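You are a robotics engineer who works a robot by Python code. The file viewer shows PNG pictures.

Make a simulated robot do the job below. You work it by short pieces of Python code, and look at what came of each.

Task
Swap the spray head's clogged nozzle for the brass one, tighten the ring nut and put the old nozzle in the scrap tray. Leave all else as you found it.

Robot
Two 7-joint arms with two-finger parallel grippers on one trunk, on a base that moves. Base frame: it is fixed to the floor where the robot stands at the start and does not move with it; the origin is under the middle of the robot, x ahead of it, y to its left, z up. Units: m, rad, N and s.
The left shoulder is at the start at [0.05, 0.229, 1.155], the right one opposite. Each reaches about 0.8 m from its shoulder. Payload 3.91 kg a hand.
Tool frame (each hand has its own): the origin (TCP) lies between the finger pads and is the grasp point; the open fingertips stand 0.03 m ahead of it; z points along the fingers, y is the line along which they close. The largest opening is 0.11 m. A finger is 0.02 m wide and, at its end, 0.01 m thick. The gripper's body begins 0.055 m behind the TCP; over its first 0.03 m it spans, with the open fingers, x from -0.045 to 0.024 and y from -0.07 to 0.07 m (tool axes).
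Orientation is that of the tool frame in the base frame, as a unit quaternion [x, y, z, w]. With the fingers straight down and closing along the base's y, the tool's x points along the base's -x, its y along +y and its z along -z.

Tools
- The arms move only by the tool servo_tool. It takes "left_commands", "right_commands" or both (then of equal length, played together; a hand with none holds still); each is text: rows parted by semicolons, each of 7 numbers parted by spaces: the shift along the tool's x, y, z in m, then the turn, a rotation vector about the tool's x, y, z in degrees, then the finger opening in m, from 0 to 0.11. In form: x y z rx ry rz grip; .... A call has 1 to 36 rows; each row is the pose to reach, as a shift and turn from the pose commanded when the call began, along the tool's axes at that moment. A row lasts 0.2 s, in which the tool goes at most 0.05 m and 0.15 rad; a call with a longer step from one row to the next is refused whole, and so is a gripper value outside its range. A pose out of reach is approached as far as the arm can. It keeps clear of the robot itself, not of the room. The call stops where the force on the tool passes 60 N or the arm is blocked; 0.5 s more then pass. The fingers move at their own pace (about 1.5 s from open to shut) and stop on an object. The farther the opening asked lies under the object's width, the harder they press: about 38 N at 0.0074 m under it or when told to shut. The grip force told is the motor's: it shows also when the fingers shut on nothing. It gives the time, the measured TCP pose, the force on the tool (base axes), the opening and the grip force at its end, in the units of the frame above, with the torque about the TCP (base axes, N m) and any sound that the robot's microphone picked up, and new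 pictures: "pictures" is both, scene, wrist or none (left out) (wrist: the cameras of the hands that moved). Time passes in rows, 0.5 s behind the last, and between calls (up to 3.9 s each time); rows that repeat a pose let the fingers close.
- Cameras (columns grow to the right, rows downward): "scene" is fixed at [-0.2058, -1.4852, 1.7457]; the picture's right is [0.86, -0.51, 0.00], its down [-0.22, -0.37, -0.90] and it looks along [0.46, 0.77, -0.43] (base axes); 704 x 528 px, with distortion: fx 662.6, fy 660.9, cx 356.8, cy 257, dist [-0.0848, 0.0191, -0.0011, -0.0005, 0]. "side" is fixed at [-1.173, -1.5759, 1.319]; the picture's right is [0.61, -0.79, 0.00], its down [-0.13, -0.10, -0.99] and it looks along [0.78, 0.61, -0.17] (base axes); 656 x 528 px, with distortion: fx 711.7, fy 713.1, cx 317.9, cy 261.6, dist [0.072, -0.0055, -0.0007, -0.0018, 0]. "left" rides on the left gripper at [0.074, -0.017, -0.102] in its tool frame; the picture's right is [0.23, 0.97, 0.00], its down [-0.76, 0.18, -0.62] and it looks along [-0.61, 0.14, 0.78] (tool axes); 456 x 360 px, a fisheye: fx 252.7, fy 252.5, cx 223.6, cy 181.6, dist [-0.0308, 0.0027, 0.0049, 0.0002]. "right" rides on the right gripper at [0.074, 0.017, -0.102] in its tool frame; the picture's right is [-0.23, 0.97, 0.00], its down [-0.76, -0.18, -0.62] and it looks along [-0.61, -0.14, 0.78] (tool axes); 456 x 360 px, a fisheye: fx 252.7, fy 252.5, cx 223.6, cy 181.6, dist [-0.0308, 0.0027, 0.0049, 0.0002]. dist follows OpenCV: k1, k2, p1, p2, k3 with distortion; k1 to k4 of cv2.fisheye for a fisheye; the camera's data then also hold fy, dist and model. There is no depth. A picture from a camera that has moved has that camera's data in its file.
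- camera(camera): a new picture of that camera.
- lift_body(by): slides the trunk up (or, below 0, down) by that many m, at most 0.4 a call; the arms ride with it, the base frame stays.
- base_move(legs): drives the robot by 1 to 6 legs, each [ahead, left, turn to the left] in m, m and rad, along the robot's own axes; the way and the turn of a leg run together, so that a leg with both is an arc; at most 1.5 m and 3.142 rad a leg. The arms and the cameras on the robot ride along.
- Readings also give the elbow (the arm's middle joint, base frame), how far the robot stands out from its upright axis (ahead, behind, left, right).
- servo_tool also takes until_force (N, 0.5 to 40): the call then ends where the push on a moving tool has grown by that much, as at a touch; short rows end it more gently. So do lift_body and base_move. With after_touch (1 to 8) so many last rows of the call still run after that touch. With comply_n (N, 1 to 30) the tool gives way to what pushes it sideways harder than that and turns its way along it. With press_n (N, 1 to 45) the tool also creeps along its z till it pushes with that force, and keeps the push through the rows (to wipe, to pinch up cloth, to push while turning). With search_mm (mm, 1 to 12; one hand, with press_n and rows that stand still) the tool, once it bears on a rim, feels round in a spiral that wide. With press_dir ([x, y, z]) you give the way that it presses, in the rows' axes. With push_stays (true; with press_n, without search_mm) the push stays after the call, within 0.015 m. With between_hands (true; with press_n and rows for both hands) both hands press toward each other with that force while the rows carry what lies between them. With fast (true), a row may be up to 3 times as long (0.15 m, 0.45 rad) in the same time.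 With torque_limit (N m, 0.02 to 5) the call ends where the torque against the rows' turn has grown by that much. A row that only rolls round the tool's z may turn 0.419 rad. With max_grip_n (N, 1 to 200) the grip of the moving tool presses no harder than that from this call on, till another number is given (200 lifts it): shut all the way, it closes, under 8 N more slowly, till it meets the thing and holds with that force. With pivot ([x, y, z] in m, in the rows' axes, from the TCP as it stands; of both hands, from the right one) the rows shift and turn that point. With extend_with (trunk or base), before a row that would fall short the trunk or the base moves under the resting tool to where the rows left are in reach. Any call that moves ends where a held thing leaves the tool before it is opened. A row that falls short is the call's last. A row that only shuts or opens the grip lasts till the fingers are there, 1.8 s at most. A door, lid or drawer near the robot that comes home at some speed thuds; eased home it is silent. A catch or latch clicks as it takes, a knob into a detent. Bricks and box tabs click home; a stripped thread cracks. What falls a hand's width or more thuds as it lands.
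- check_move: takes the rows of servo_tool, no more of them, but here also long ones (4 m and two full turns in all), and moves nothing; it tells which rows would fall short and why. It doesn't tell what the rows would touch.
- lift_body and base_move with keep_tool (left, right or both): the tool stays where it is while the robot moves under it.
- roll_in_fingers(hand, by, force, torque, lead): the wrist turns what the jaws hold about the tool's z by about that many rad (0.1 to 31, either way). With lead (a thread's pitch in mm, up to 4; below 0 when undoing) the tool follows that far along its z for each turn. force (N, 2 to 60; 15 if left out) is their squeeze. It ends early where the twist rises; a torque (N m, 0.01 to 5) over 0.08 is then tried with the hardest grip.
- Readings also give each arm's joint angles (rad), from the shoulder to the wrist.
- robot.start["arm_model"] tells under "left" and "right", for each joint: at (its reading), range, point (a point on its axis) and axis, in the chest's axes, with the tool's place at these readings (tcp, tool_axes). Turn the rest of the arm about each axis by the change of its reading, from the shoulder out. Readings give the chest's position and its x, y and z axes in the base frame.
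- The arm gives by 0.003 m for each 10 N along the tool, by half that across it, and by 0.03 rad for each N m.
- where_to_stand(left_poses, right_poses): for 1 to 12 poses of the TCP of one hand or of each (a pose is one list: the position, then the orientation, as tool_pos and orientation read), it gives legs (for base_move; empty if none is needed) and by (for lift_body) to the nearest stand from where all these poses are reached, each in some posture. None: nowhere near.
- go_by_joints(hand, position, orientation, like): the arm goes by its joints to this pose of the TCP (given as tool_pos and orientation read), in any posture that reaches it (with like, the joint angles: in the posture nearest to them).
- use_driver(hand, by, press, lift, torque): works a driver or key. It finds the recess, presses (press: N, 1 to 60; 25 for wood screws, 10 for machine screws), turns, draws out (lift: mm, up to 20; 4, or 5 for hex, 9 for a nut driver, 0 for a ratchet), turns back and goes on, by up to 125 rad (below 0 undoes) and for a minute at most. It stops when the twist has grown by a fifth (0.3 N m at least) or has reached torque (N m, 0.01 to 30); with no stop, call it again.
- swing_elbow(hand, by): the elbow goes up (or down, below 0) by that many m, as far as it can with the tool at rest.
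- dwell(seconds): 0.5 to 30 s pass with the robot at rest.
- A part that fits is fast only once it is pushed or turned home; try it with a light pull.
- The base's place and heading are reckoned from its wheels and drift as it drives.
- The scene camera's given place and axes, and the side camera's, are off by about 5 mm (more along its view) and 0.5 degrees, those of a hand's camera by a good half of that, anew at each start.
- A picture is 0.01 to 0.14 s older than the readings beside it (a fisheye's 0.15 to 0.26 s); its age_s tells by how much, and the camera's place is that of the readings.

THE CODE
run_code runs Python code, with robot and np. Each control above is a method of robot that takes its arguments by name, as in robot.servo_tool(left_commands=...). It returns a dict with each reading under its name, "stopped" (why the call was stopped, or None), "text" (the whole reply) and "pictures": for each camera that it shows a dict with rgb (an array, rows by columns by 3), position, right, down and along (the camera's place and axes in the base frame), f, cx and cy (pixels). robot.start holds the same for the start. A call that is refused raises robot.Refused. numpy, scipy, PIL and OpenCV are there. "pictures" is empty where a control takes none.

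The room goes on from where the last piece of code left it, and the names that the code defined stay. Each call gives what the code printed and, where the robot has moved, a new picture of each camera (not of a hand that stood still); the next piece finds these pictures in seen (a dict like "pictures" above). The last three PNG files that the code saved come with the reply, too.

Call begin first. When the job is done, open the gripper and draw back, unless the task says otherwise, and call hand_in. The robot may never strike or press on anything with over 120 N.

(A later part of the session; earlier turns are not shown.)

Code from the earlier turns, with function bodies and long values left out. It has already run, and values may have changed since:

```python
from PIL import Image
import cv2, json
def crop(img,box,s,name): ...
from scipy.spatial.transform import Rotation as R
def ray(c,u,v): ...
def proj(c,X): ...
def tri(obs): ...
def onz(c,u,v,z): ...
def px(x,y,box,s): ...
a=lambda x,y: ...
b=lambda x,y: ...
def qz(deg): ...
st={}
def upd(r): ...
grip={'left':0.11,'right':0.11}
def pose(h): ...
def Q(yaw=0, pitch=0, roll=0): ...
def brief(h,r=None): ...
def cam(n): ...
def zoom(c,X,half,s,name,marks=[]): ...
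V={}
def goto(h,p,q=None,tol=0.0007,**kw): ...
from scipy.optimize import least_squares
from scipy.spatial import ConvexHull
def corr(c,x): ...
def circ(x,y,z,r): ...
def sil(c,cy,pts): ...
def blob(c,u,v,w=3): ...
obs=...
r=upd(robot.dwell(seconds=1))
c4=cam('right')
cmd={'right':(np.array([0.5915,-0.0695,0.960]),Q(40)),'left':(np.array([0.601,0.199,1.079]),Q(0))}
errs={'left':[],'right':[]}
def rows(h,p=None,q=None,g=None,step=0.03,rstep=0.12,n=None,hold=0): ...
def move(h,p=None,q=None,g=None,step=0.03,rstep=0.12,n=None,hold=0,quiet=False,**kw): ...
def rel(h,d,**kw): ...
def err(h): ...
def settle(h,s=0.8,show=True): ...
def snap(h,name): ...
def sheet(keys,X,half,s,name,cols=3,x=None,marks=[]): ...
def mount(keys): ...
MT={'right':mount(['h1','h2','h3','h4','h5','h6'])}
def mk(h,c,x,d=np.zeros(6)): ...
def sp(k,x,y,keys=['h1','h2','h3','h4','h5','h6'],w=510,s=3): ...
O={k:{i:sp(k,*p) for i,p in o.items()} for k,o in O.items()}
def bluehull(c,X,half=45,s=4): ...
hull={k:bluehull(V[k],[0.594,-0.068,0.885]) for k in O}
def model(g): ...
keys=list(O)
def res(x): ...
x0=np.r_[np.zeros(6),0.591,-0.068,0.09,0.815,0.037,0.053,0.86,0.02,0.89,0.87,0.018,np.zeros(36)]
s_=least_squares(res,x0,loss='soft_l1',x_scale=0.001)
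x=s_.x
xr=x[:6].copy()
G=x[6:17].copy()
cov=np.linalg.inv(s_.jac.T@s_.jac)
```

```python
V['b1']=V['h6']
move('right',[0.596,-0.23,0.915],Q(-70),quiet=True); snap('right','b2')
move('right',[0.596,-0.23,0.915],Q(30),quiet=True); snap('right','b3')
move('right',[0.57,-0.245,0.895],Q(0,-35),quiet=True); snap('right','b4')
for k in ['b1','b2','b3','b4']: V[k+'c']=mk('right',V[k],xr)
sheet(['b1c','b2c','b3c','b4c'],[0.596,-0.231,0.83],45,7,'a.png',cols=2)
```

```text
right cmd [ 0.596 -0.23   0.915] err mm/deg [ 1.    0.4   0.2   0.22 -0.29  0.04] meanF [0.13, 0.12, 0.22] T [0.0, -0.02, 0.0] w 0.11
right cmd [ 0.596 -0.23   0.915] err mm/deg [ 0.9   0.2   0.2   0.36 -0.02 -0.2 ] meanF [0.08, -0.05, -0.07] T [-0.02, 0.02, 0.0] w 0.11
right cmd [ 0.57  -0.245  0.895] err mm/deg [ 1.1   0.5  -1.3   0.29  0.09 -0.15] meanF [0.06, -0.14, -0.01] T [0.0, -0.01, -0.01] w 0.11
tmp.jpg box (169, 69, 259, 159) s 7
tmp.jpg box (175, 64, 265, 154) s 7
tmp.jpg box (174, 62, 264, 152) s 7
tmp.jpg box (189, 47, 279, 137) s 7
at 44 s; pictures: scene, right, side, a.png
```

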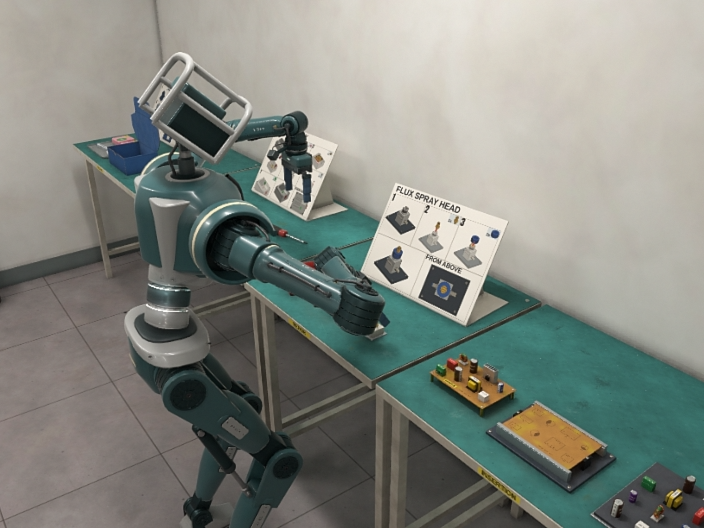

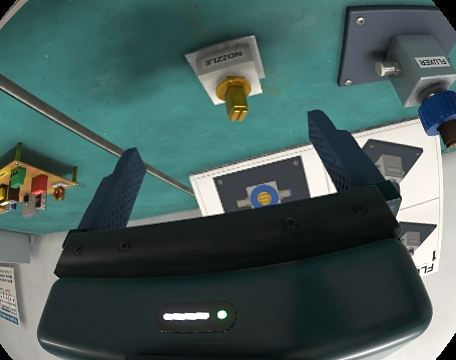

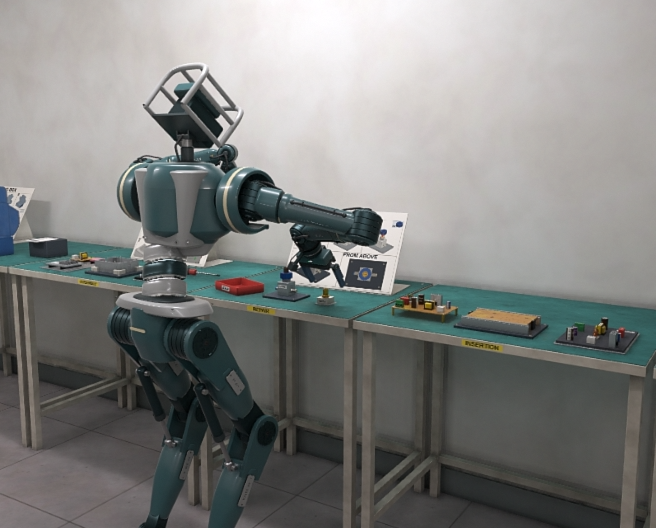

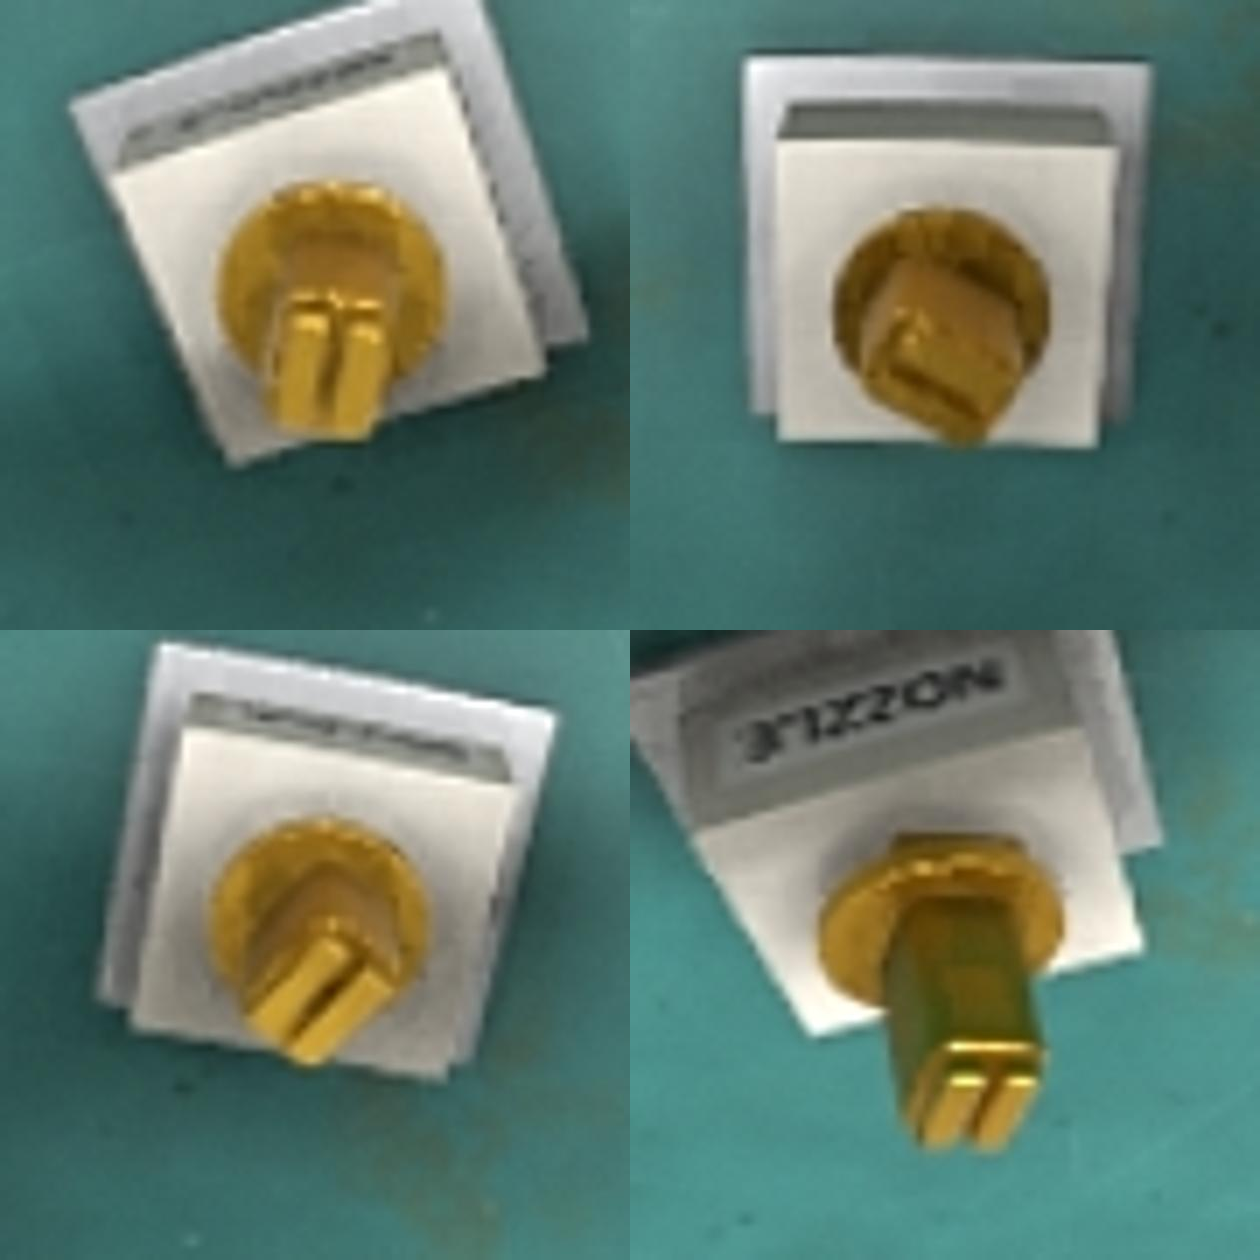

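```python
def sb(k,x,y):
    i=['b1c','b2c','b3c','b4c'].index(k);return (V[k],*px(x-630*(i%2),y-630*(i//2),V[k]['box'],7))
K4=['b1c','b2c','b3c','b4c']
C=[[(113,173),(779,439),(184,729),(696,834)],[(448,69),(778,140),(516,786),(1083,727)],[(547,372),(1117,146),(443,1079),(1143,946)],[(231,467),(1098,447),(132,1026),(813,1035)]]
HC=[]
for cc in C:
    X,e=tri([sb(k,*p) for k,p in zip(K4,cc)]);HC.append(X);print(X,e)
HC=np.array(HC);print(HC.mean(0))
T,e=tri([sb(k,*p) for k,p in zip(K4,[(329,378),(932,391),(323,1003),(978,1115)])]);print('tip',T,e)
Fc,e=tri([sb(k,*p) for k,p in zip(K4,[(333,292),(941,313),(321,922),(942,932)])]);print('flange',Fc,e)
for k,p1,p2 in [('b1c',(336,320),(322,432)),('b2c',(890,368),(980,418)),('b3c',(358,965),(288,1040)),('b4c',(992,1083),(964,1146))]:
    A=onz(*sb(k,*p1),T[2]);B=onz(*sb(k,*p2),T[2]);print(k,np.degrees(np.arctan2(B[1]-A[1],B[0]-A[0])),np.linalg.norm(B-A))
print('flange d',np.linalg.norm(onz(*sb('b1c',219,292),Fc[2])-onz(*sb('b1c',447,292),Fc[2])))
print('flat w',np.linalg.norm(onz(*sb('b4c',935,1050),T[2]-0.002)-onz(*sb('b4c',1047,1050),T[2]-0.002)))
move('right',[0.57,-0.28,0.99],Q(0),quiet=True)
move('right',[0.55,-0.32,1.0],Q(0),quiet=True)
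move('left',[0.59,-0.03,1.0],Q(0),quiet=True)
move('left',[0.59,-0.071,0.955],Q(0),quiet=True); snap('left','g1')
move('left',[0.59,-0.071,0.955],Q(75),quiet=True); snap('left','g2')
move('left',[0.59,-0.071,0.955],Q(-35),quiet=True); snap('left','g3')
move('left',[0.57,-0.01,0.955],Q(0,-15),quiet=True); snap('left','g4')
MT['left']=mount(['g1','g2','g3','g4'])
sheet(['g1','g2','g3','g4'],[0.59,-0.071,0.84],85,4,'a.png',cols=2,marks=[model(G)])
```

```text
[ 0.5764 -0.2519  0.8224] [0.002, 0.0008, 0.0012, 0.0004]
[ 0.5733 -0.2132  0.8218] [0.0021, 0.0007, 0.0018, 0.0008]
[ 0.6124 -0.2096  0.8216] [0.0018, 0.0007, 0.0013, 0.0006]
[ 0.6159 -0.2489  0.8221] [0.0015, 0.0008, 0.0013, 0.0005]
[ 0.5945   -0.2309    0.821975]
tip [ 0.5939 -0.2307  0.8507] [0.0017, 0.0004, 0.0008, 0.0008]
flange [ 0.5942 -0.2309  0.8276] [0.0018, 0.0008, 0.0013, 0.0007]
b1c -20.44954761079248 0.012593649193144959
b2c -25.641005824305257 0.011092339699089645
b3c -23.860175191342154 0.011371895180663666
b4c -21.614778942786394 0.01140175425099133
flange d 0.025345019234555743
flat w 0.010791200118615174
left cmd [ 0.59  -0.071  0.955] err mm/deg [1.9  1.9  0.9  0.   0.11 0.  ] meanF [0.26, 0.01, -0.02] T [0.01, -0.07, 0.0] w 0.1101
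left cmd [ 0.59  -0.071  0.955] err mm/deg [0.6  1.3  1.   0.09 0.07 0.05] meanF [0.07, 0.07, 0.2] T [-0.02, 0.02, 0.02] w 0.1101
left cmd [ 0.59  -0.071  0.955] err mm/deg [ 1.4   0.2   0.1  -0.25 -0.04 -0.17] meanF [-0.12, 0.07, 0.08] T [0.03, -0.02, 0.0] w 0.1101
left cmd [ 0.57  -0.01   0.955] err mm/deg [ 2.3   1.1  -0.8  -0.07 -0.06 -0.36] meanF [0.12, 0.21, -0.29] T [0.0, 0.02, 0.0] w 0.1101
tmp.jpg box (139, 9, 309, 179) s 4
tmp.jpg box (139, 12, 309, 182) s 4
tmp.jpg box (139, 10, 309, 180) s 4
tmp.jpg box (74, -13, 244, 157) s 4
at 61 s; pictures: scene, right, left, side, a.png
```

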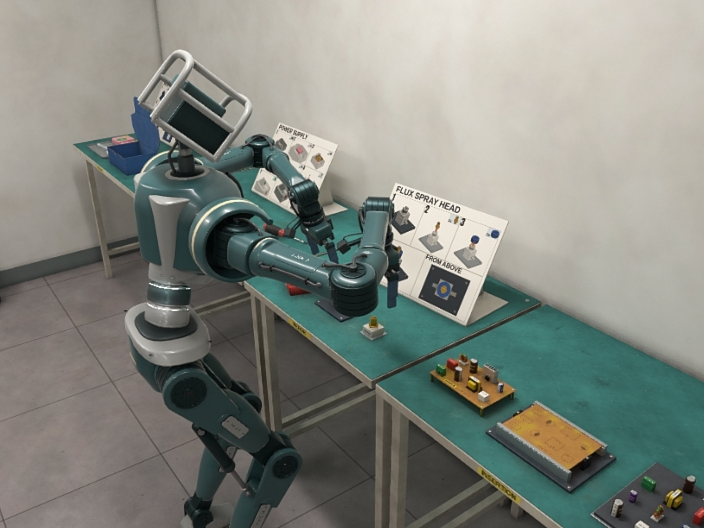

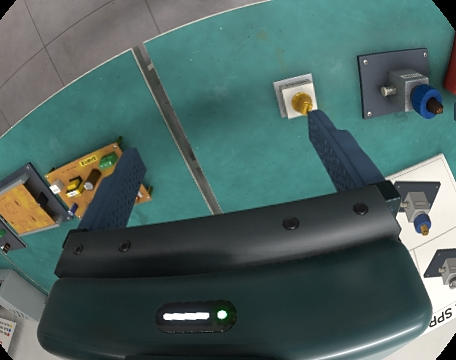

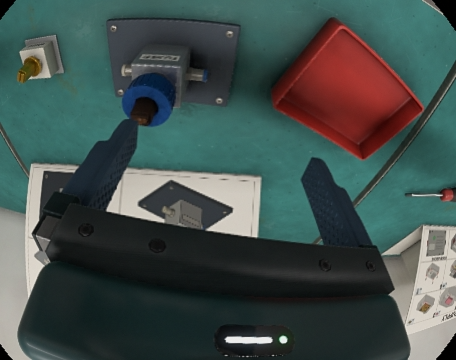

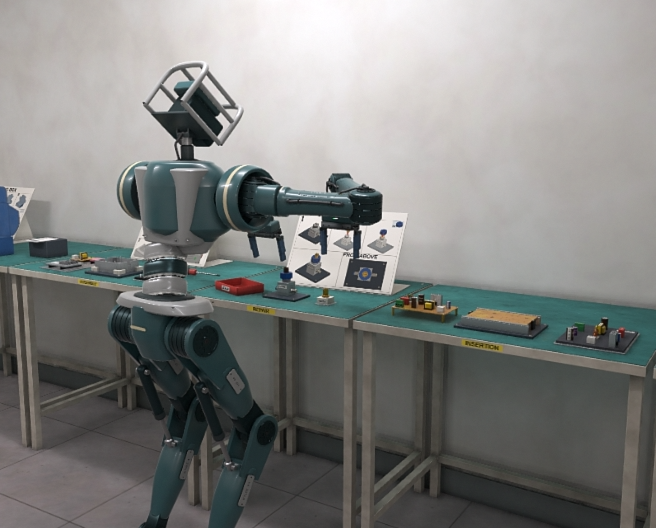

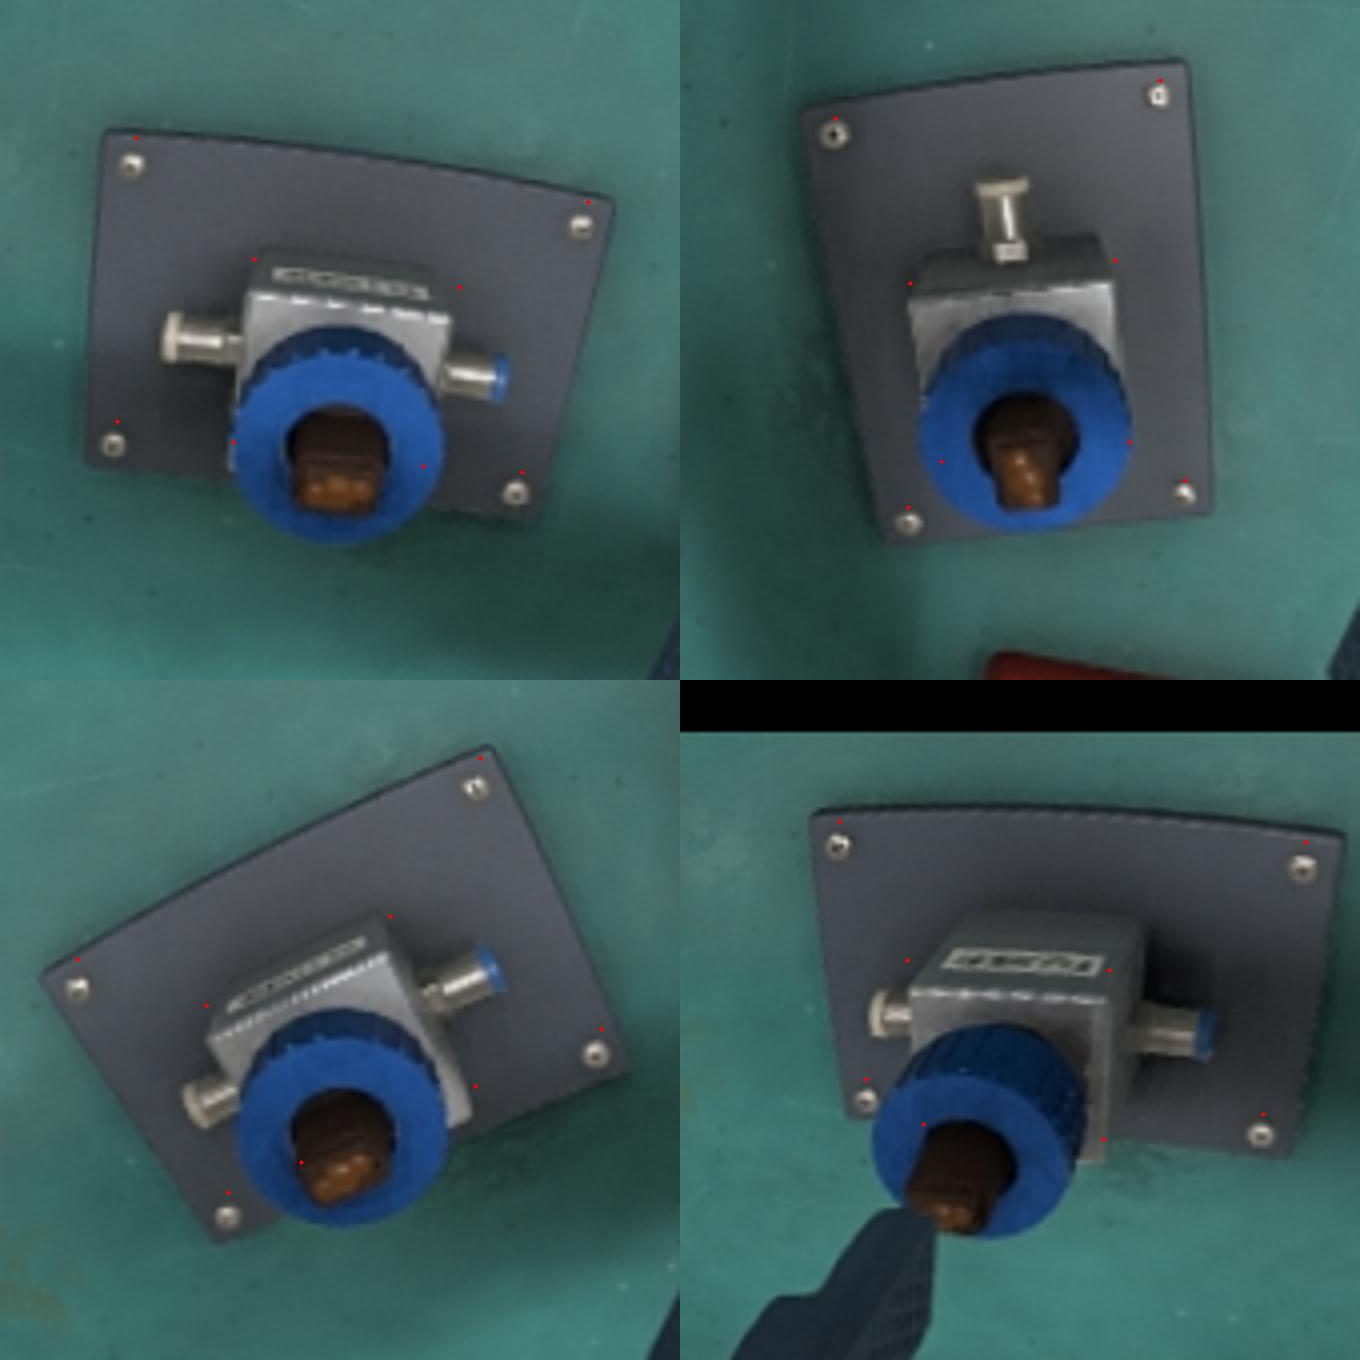

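```python
keysL=['g1','g2','g3','g4']
def sl(k,x,y):
    i=keysL.index(k);return px(x-680*(i%2),y-680*(i//2),V[k]['box'],4)
OL={'g1':{0:(132,164),1:(581,225),2:(516,491),3:(113,444),4:(246,290),5:(452,317),7:(229,470)},
'g2':{0:(1158,95),1:(1184,493),2:(908,522),3:(834,134),4:(1115,280),7:(908,300)},
'g3':{0:(77,989),1:(475,788),2:(595,1054),3:(227,1217),4:(206,1040),5:(387,950),6:(473,1118)},
'g4':{0:(838,846),1:(1302,868),2:(1261,1135),3:(866,1100),4:(908,991),5:(1108,997),6:(1103,1162)}}
OL={k:{i:sl(k,*p) for i,p in o.items()} for k,o in OL.items()}
hullL={k:bluehull(V[k],[0.594,-0.068,0.885]) for k in OL}
def gl(x):
    g=G.copy();g[0]+=x[6];g[1]+=x[7];g[2]+=x[9];g[[3,6,8,9]]+=x[8];return g
def resL(x):
    out=[x[:3]/0.003,x[3:6]/0.005,x[6:9]/0.003];g=gl(x);X=model(g)
    for j,k in enumerate(keysL):
        d=x[10+6*j:16+6*j];c=mk('left',V[k],x,d);ids=list(OL[k])
        out+=[d[:3]/0.0006,d[3:]/0.002,((proj(c,X[ids])-np.array([OL[k][i] for i in ids]))/0.4).ravel(),sil(c,[g[0],g[1],*g[8:11]],hullL[k])/2]
    return np.concatenate(out)
s_=least_squares(resL,np.zeros(34),loss='soft_l1',x_scale=0.001);x=s_.x;xl=x[:6].copy();GL=gl(x)
print(x[:10].round(4),np.sqrt(np.diag(np.linalg.inv(s_.jac.T@s_.jac)))[:10].round(4),GL.round(4),s_.cost)
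for j,k in enumerate(keysL):
    d=x[10+6*j:16+6*j];c=mk('left',V[k],x,d);ids=list(OL[k]);V[k+'c']=c
    print(k,(d*1000).round(1),np.abs(proj(c,model(GL)[ids])-np.array([OL[k][i] for i in ids])).max().round(2),np.percentile(sil(c,[GL[0],GL[1],*GL[8:11]],hullL[k]),[5,50,95]).round(2))
# finger tips as a check on the mounts
def tipmarks(c,w):
    p,q=c['cmd'];return p+q.apply([[sx,sy*(w/2+t),0.03] for sx in(-0.01,0.01) for sy in(-1,1) for t in(0,0.01)])
for k,n in [('g1c','a.png'),('h1c','b.png')]:
    c=V[k];im=np.array(Image.fromarray(c['rgb']).crop((90,90,370,210)).resize((1400,600),Image.BICUBIC))
    for u,v in proj(c,tipmarks(c,0.11)): cv2.circle(im,(int((u-90+.5)*5),int((v-90+.5)*5)),3,(255,0,0),-1)
    Image.fromarray(im).save(n)
```

```text
[ 0.0043 -0.0016  0.0015 -0.0005  0.0048  0.0005  0.0001 -0.0007 -0.0012
  0.0074] [0.0008 0.0009 0.0021 0.0025 0.0043 0.0041 0.0006 0.0006 0.0021 0.0058] [ 0.59   -0.0718  0.0929  0.8086  0.0388  0.0553  0.8525  0.0212  0.8835
  0.865   0.0193] 32.3917794480945
g1 [ 0.   0.6  0.   0.7 -1.   0.1] 0.6 [-1.73 -0.06  0.84]
g2 [ 0.  -0.3  0.1  0.1  0.1  1.3] 0.69 [-3.96 -0.13  0.7 ]
g3 [-0.6 -0.1 -0.5  0.6  0.4 -0.5] 0.48 [-1.07 -0.21  0.77]
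g4 [ 0.4 -0.1  0.3 -0.3  0.3 -0.5] 0.82 [-0.75  0.11  1.21]
at 61 s; pictures: a.png, b.png
```

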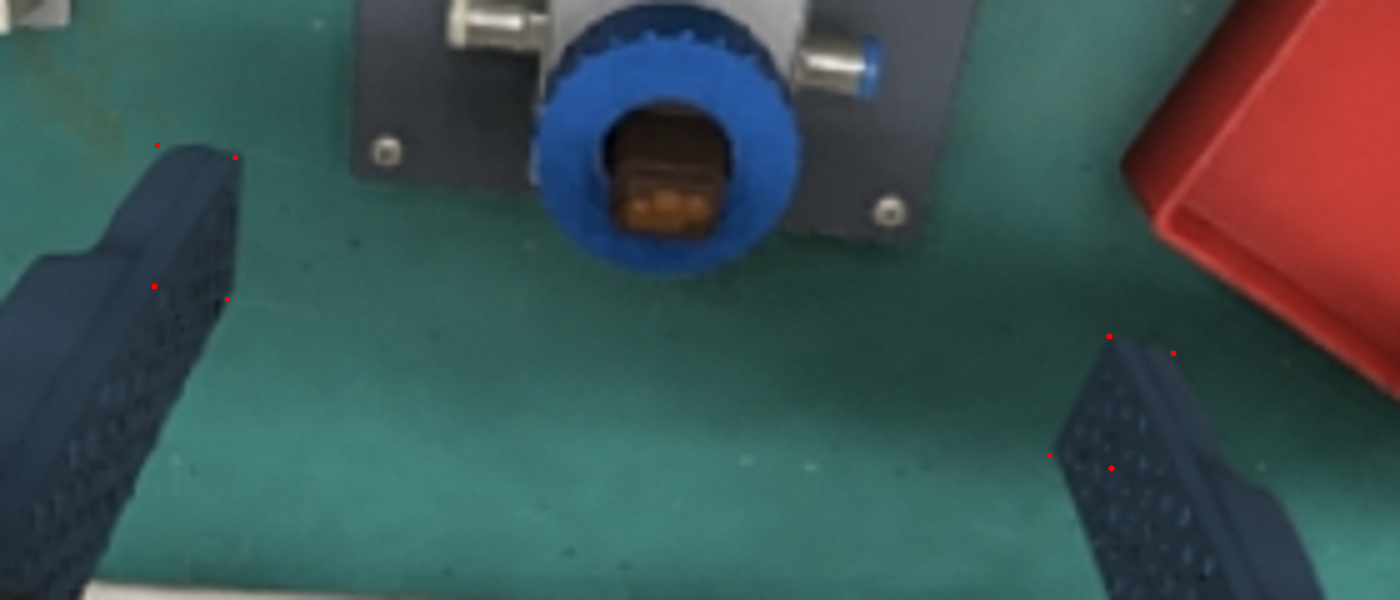

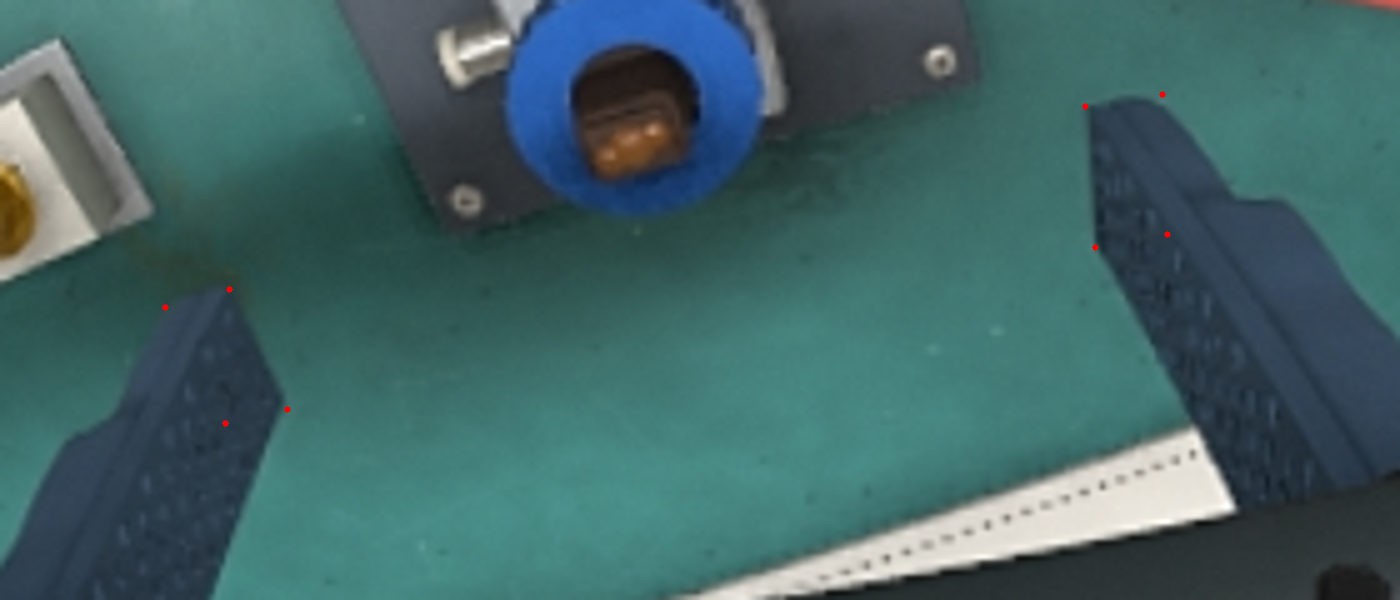

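```python
AL=np.array([0.590,-0.0718])
move('left',[*AL,0.955],Q(0),g=0.06,quiet=True)
move('left',[*AL,0.893],step=0.015,until_force=8); settle('left')
move('left',g=0.0,max_grip_n=15,hold=2); settle('left')
c=snap('left','n1'); zoom(mk('left',c,xl),[*AL,0.88],70,6,'a.png')
move('left',g=0.05,quiet=True)
move('left',q=Q(90),rstep=0.2,quiet=True); settle('left')
move('left',g=0.0,max_grip_n=15,hold=2); settle('left')
c=snap('left','n2'); zoom(mk('left',c,xl),[*AL,0.88],70,6,'b.png')
```

```text
left t 65.1 pos [ 0.5899 -0.0713  0.8921] ypr [-0.3 -0.2 -0.3] F [0.9, -0.9, -0.1] T [-0.03, -0.02, -0.01] w 0.0596 gf 0.0 stopped None
   | left joints allow a turn about the tool's z of: [1.222, -4.712]
left cmd [ 0.59   -0.0718  0.893 ] err mm/deg [-0.4   0.3  -0.6  -0.34 -0.23 -0.34] meanF [-0.03, -0.08, -0.09] T [-0.02, 0.0, 0.0] w 0.0596
left t 67.8 pos [ 0.5896 -0.0708  0.8924] ypr [-0.2 -0.2 -0.2] F [-0.6, 0.7, 0.3] T [0.02, 0.01, -0.03] w 0.0393 gf 13.4 stopped None
   | left joints allow a turn about the tool's z of: [1.222, -4.712]
left cmd [ 0.59   -0.0718  0.893 ] err mm/deg [-0.4   1.   -0.6  -0.23 -0.23 -0.23] meanF [-0.28, 0.57, 0.29] T [0.0, -0.02, 0.05] w 0.0393
left cmd [ 0.59   -0.0718  0.893 ] err mm/deg [-0.4   1.   -0.6  -0.23 -0.23 -0.23] meanF [0.0, 0.56, 0.1] T [0.03, 0.03, 0.0] w 0.0393
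a.png box (155, 98, 295, 238) s 6
left cmd [ 0.59   -0.0718  0.893 ] err mm/deg [-0.2   1.   -1.6   0.16 -0.    0.  ] meanF [-0.27, 0.16, 0.09] T [-0.02, 0.02, 0.01] w 0.0505
left t 74.3 pos [ 0.59   -0.0709  0.8914] ypr [90.  -0.2  0. ] F [2.9, -2.1, 0.3] T [0.02, 0.01, -0.02] w 0.0393 gf 14.4 stopped None
   | left joints allow a turn about the tool's z of: [2.793, -3.142]
left cmd [ 0.59   -0.0718  0.893 ] err mm/deg [ 0.    0.9  -1.6   0.16 -0.    0.  ] meanF [2.38, -1.79, 0.16] T [0.02, 0.0, -0.05] w 0.0393
left cmd [ 0.59   -0.0718  0.893 ] err mm/deg [ 0.    0.9  -1.6   0.16 -0.    0.  ] meanF [2.38, -1.66, -0.13] T [0.0, -0.02, 0.01] w 0.0393
b.png box (155, 98, 295, 238) s 6
at 76 s; pictures: scene, left, side, a.png, b.png
```

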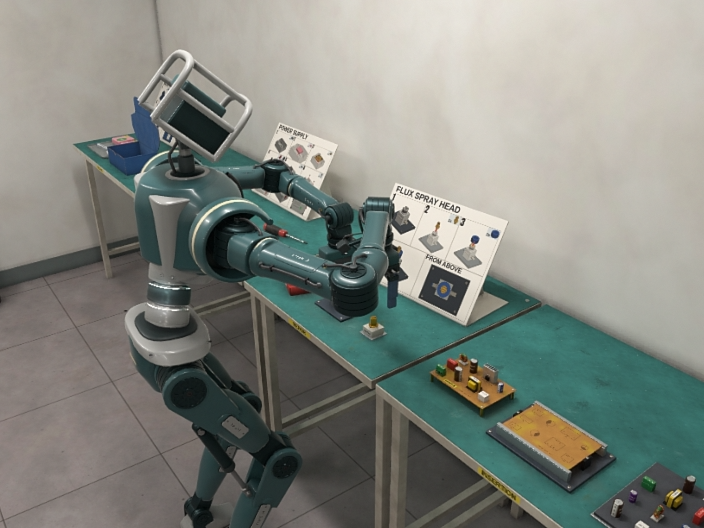

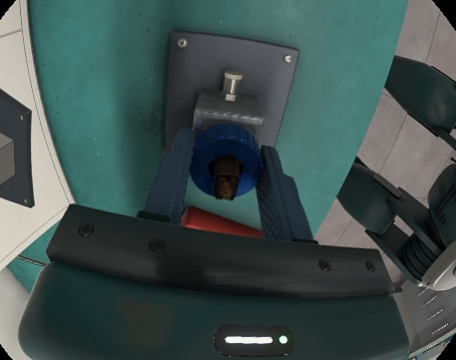

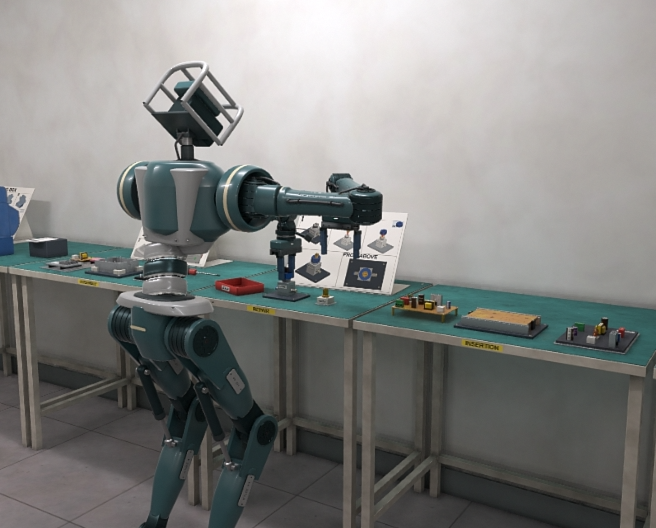

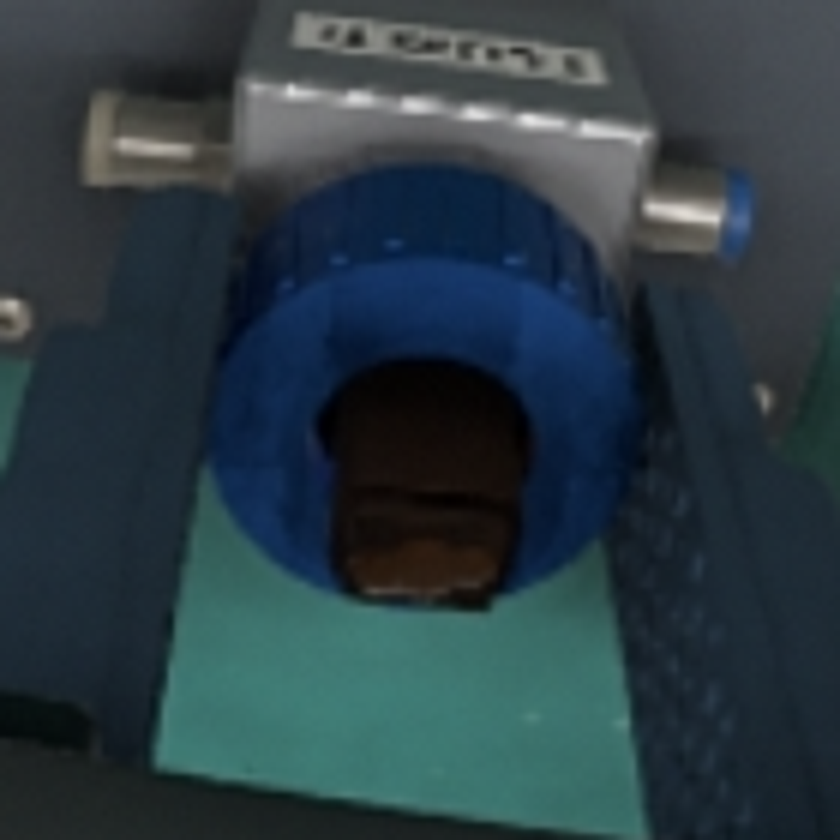

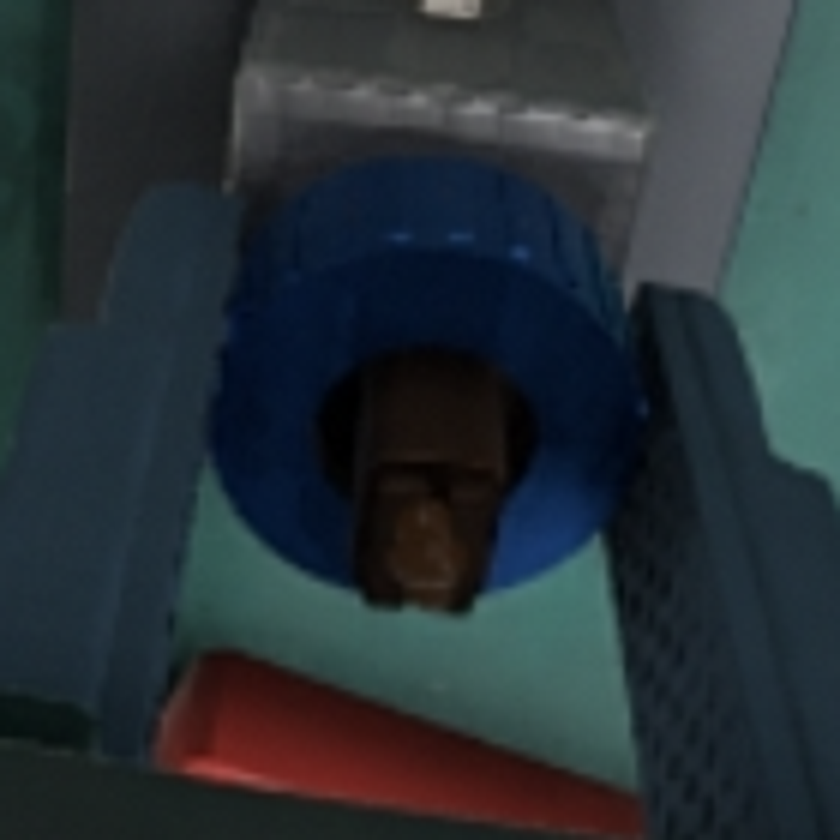

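```python
AL=np.array([0.5903,-0.0718])
move('left',g=0.05,quiet=True)
move('left',[*AL,0.893],Q(-20),rstep=0.25,quiet=True); settle('left')
move('left',g=0.0,max_grip_n=200,hold=2); settle('left')
for y in [-19,-18,-17,-16,-14,-12,-8,0,10]:
    r=move('left',q=Q(y),quiet=True,torque_limit=1.5)
    print(y,err('left').round(2),st['left_torque'],st['left_wrist_force'],st['left_gripper_width'],st['left_grasp_force'])
    if r['stopped']: break
c=snap('left','n3'); zoom(mk('left',c,xl),[*AL,0.88],70,6,'b.png')
```

```text
left cmd [ 0.5903 -0.0718  0.893 ] err mm/deg [ 0.1  -0.3  -1.3   0.03 -0.47 -0.04] meanF [-0.15, 0.28, -0.08] T [0.02, -0.04, 0.0] w 0.0504
left t 80.3 pos [ 0.5921 -0.0716  0.8916] ypr [-19.9  -0.3   0.2] F [1.4, 2.2, 0.2] T [0.22, -0.08, 0.04] w 0.0387 gf 38.0 stopped None
   | left joints allow a turn about the tool's z of: [0.873, -5.061]
left cmd [ 0.5903 -0.0718  0.893 ] err mm/deg [ 1.8   0.2  -1.4   0.05 -0.36  0.08] meanF [1.26, 2.35, -0.03] T [0.18, -0.12, 0.03] w 0.0387
-19 [ 1.9   0.2  -1.4   0.3  -0.28 -0.7 ] [0.2, -0.09, -0.14] [-1.2, 3.7, 0.9] 0.0387 38.1
-18 [ 2.2   0.1  -1.4   0.3  -0.28 -0.42] [0.03, 0.02, -0.22] [-0.5, 3.7, -0.4] 0.0387 38.4
-17 [ 2.3   0.1  -1.3   0.32 -0.16 -0.25] [-0.08, 0.01, -0.2] [1.4, 1.9, -2.3] 0.0387 37.5
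-16 [ 2.    0.2  -1.3   0.21 -0.15 -0.44] [0.02, 0.02, -0.15] [2.0, -0.4, -4.3] 0.0387 38.3
-14 [ 1.3   0.4  -1.2   0.33 -0.16 -0.14] [0.0, -0.01, -0.02] [1.1, 0.5, -2.8] 0.0384 38.3
-12 [ 1.5   0.4  -1.    0.    0.   -0.06] [-0.09, 0.04, -0.08] [1.0, 0.7, -1.8] 0.0382 37.9
-8 [ 1.5   0.4  -1.   -0.01 -0.11 -0.72] [-0.05, 0.02, -0.4] [1.3, 2.3, -0.8] 0.0381 38.1
0 [ 1.6   0.3  -1.    0.    0.11 -0.57] [-0.01, 0.01, -0.29] [0.9, 2.6, -0.3] 0.0381 38.0
10 [ 1.6   0.3  -0.9   0.09  0.24 -0.24] [-0.01, -0.01, -0.12] [-0.3, 1.4, -2.8] 0.0381 38.2
left cmd [ 0.5903 -0.0718  0.893 ] err mm/deg [ 1.6   0.3  -0.9   0.09  0.24 -0.24] meanF [0.12, 0.43, -2.03] T [0.04, 0.0, -0.11] w 0.0381
b.png box (155, 98, 295, 238) s 6
at 87 s; pictures: scene, left, side, b.png
```

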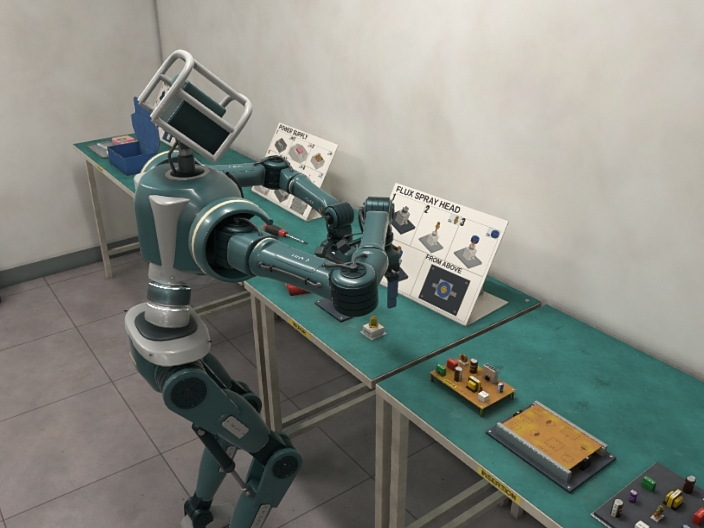

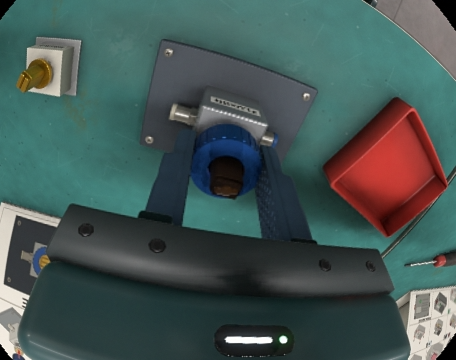

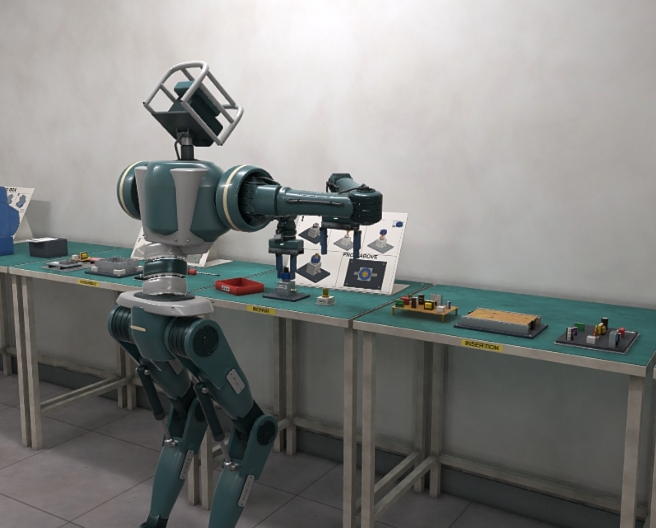

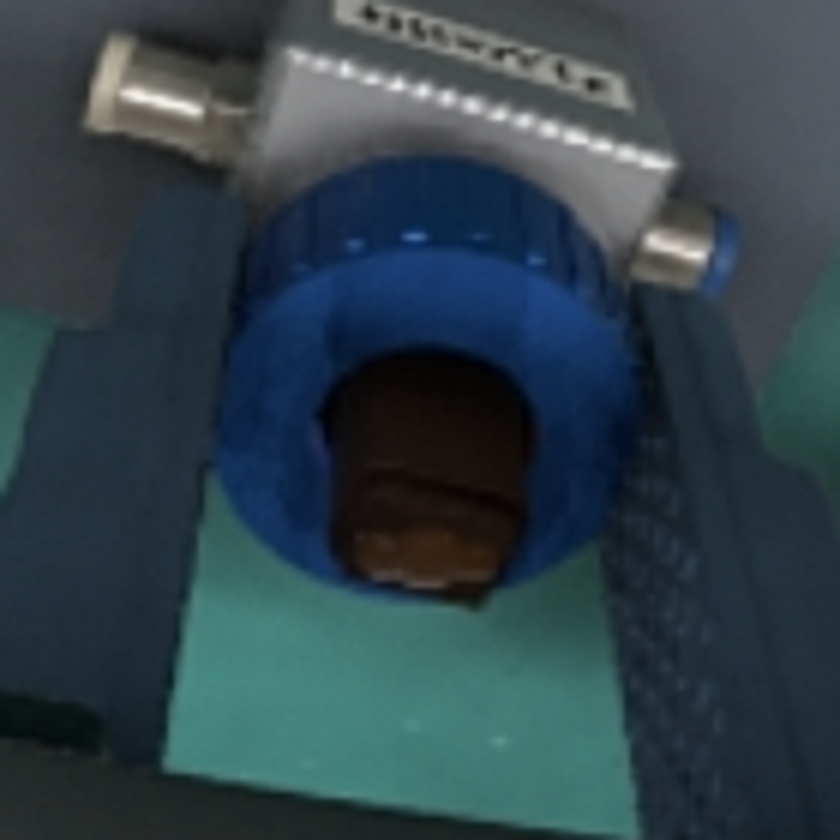

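```python
yawL=10; turned=30
for y in range(40,191,30):
    r=move('left',q=Q(y),quiet=True,torque_limit=1.0,hold=2,rstep=0.2)
    turned+=y-yawL; yawL=y
    print(y,turned,err('left').round(2),st['left_torque'],st.get('left_mean force'),st['left_gripper_width'])
    if r['stopped']: break
c=snap('left','n4'); zoom(mk('left',c,xl),[*AL,0.88],70,6,'b.png')
```

```text
40 60 [-0.3   0.8  -0.7   0.11  0.04  0.13] [0.0, 0.06, -0.02] [-0.45, 0.24, -1.67] 0.0381
70 90 [-0.2   0.8  -0.6   0.03  0.16  0.05] [-0.04, -0.05, -0.04] [-0.34, -0.3, -4.76] 0.0381
100 120 [-0.1   0.8  -0.5   0.07  0.09 -0.02] [0.02, 0.03, -0.03] [1.2, -1.68, -2.8] 0.0381
130 150 [ 0.    0.8  -0.3  -0.06  0.15 -0.05] [-0.04, 0.05, -0.03] [3.47, 0.77, 0.21] 0.0381
160 180 [ 0.    0.9  -0.2  -0.25 -0.07  0.19] [-0.03, 0.09, -0.03] [2.64, 0.77, -0.28] 0.0381
190 210 [-0.1   1.6   0.5  -0.21 -0.25 -0.13] [0.01, 0.0, 0.01] [1.13, 1.66, 0.25] 0.0381
left cmd [ 0.5903 -0.0718  0.893 ] err mm/deg [-0.1   1.6   0.5  -0.21 -0.25 -0.13] meanF [0.7, 2.51, -0.16] T [-0.08, -0.03, 0.01] w 0.0381
b.png box (155, 98, 295, 238) s 6
at 95 s; pictures: scene, left, side, b.png
```

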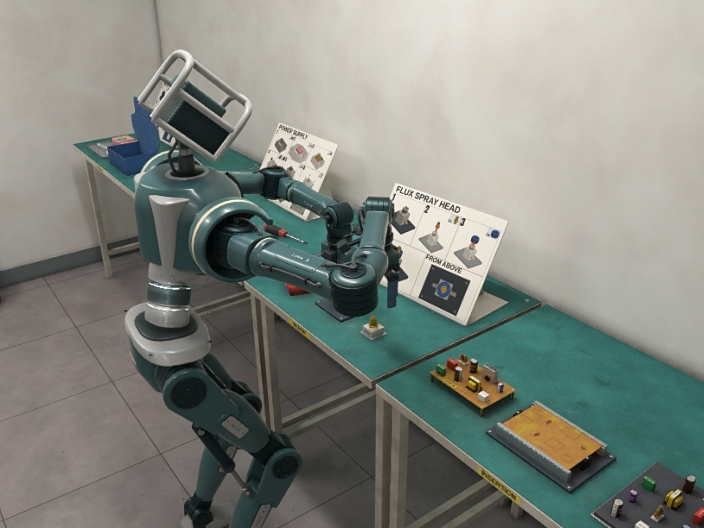

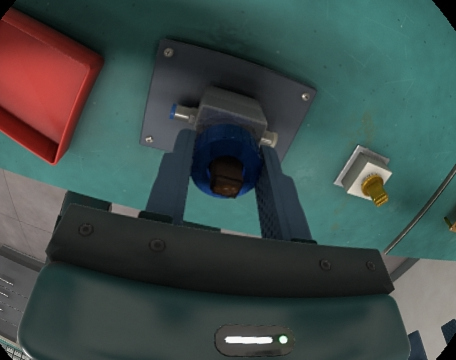

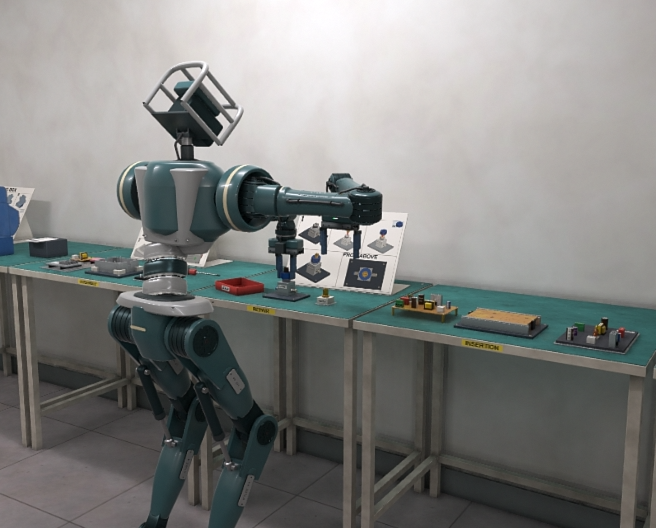

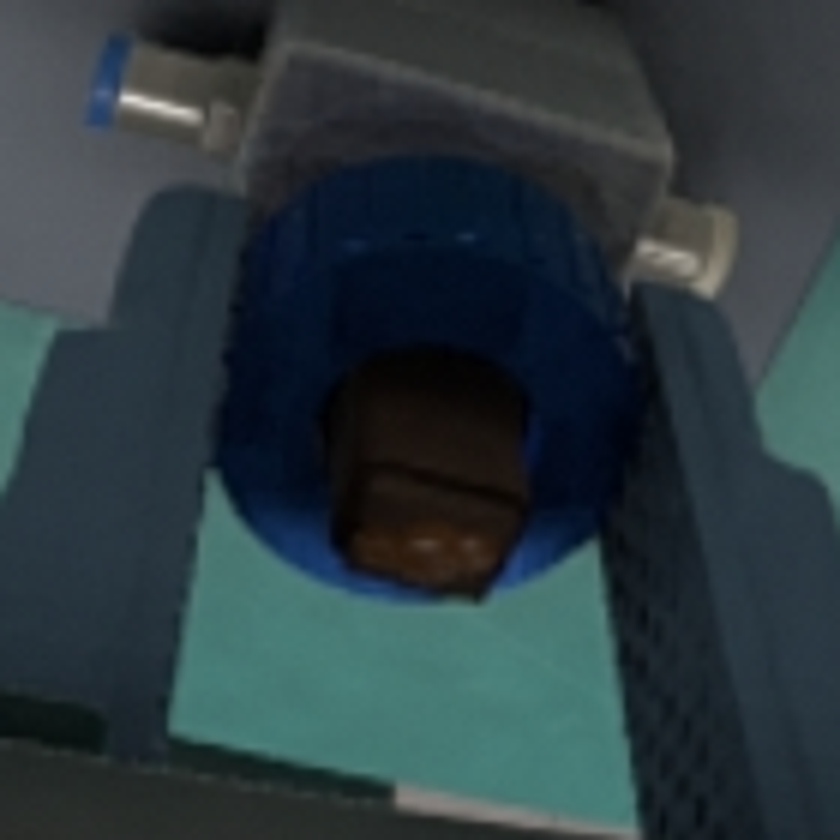

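```python
PITCH=0.0015
def spin(h,y0,y1,dz=0.0,step=12,hold=0,**kw):
    # roll about the vertical from yaw y0 to y1, with a rise dz
    out=None
    n=int(np.ceil(abs(y1-y0)/step)); p0,q0=cmd[h]
    seg=max(1,int(np.ceil(abs(y1-y0)/170)))
    for i in range(1,seg+1):
        f=i/seg
        out=move(h,p0+[0,0,dz*f],Q(y0+(y1-y0)*f),n=int(np.ceil(n/seg)),quiet=True,hold=hold if i==seg else 0,**kw)
        if out['stopped']: break
    return out
zN=0.893+PITCH*turned/360
def unstroke():
    global turned,zN,yawL
    move('left',g=0.05,quiet=True)
    move('left',[*AL,zN],quiet=True)
    spin('left',yawL,-40,step=20); settle('left',0.5,False)
    move('left',g=0.0,max_grip_n=25,hold=2,quiet=True)
    r=spin('left',-40,200,PITCH*240/360,hold=3,torque_limit=0.8)
    yawL=200;turned+=240;zN+=PITCH*240/360
    settle('left',0.5)
    if r['stopped']: return 'stop'
    f0=st['left_mean force'][2]
    rel('left',[0,0,0.002],quiet=True,hold=1);settle('left',0.5)
    f1=st['left_mean force'][2]
    print('turned',turned,'pull',f0,f1)
    if f1>-2: return 'free?'
    rel('left',[0,0,-0.002],quiet=True)
for i in range(3):
    o=unstroke()
    if o: print(o);break
c=snap('left','n5'); zoom(mk('left',c,xl),[*AL,0.88],70,6,'b.png')
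```

```text
left cmd [ 0.5903 -0.0718  0.8949] err mm/deg [ 0.3   1.3  -0.28  0.25 -0.07  0.04] meanF [-1.53, 2.31, 0.32] T [-0.01, -0.02, -0.01] w 0.0388
left cmd [ 0.5903 -0.0718  0.8969] err mm/deg [ 0.3   1.3  -2.28  0.13 -0.09 -0.08] meanF [0.34, 0.09, -2.99] T [-0.02, -0.02, 0.07] w 0.0388
turned 450 pull 0.32 -2.99
left cmd [ 0.5903 -0.0718  0.8959] err mm/deg [ 1.6   1.5  -1.57  0.11  0.02  0.15] meanF [-2.27, 2.85, 1.95] T [0.01, 0.01, -0.01] w 0.0391
left cmd [ 0.5903 -0.0718  0.8979] err mm/deg [ 1.6   1.5  -3.57  0.11  0.02  0.04] meanF [-0.38, -0.35, -5.79] T [-0.05, -0.01, 0.03] w 0.0391
turned 690 pull 1.95 -5.79
left cmd [ 0.5903 -0.0718  0.8969] err mm/deg [-0.3   0.3  -0.17  0.09  0.13 -0.08] meanF [-0.03, -0.07, 0.04] T [-0.01, -0.01, 0.0] w 0.0389
left cmd [ 0.5903 -0.0718  0.8989] err mm/deg [-0.3   0.3  -2.17  0.07  0.25 -0.08] meanF [-0.86, -3.25, -7.46] T [-0.01, -0.03, 0.04] w 0.0391
turned 930 pull 0.04 -7.46
left cmd [ 0.5903 -0.0718  0.8969] err mm/deg [-0.3   0.3  -0.17  0.09  0.13 -0.08] meanF [-0.45, -0.84, -3.2] T [0.04, 0.02, -0.02] w 0.0391
b.png box (155, 94, 295, 234) s 6
at 135 s; pictures: scene, left, side, b.png
```

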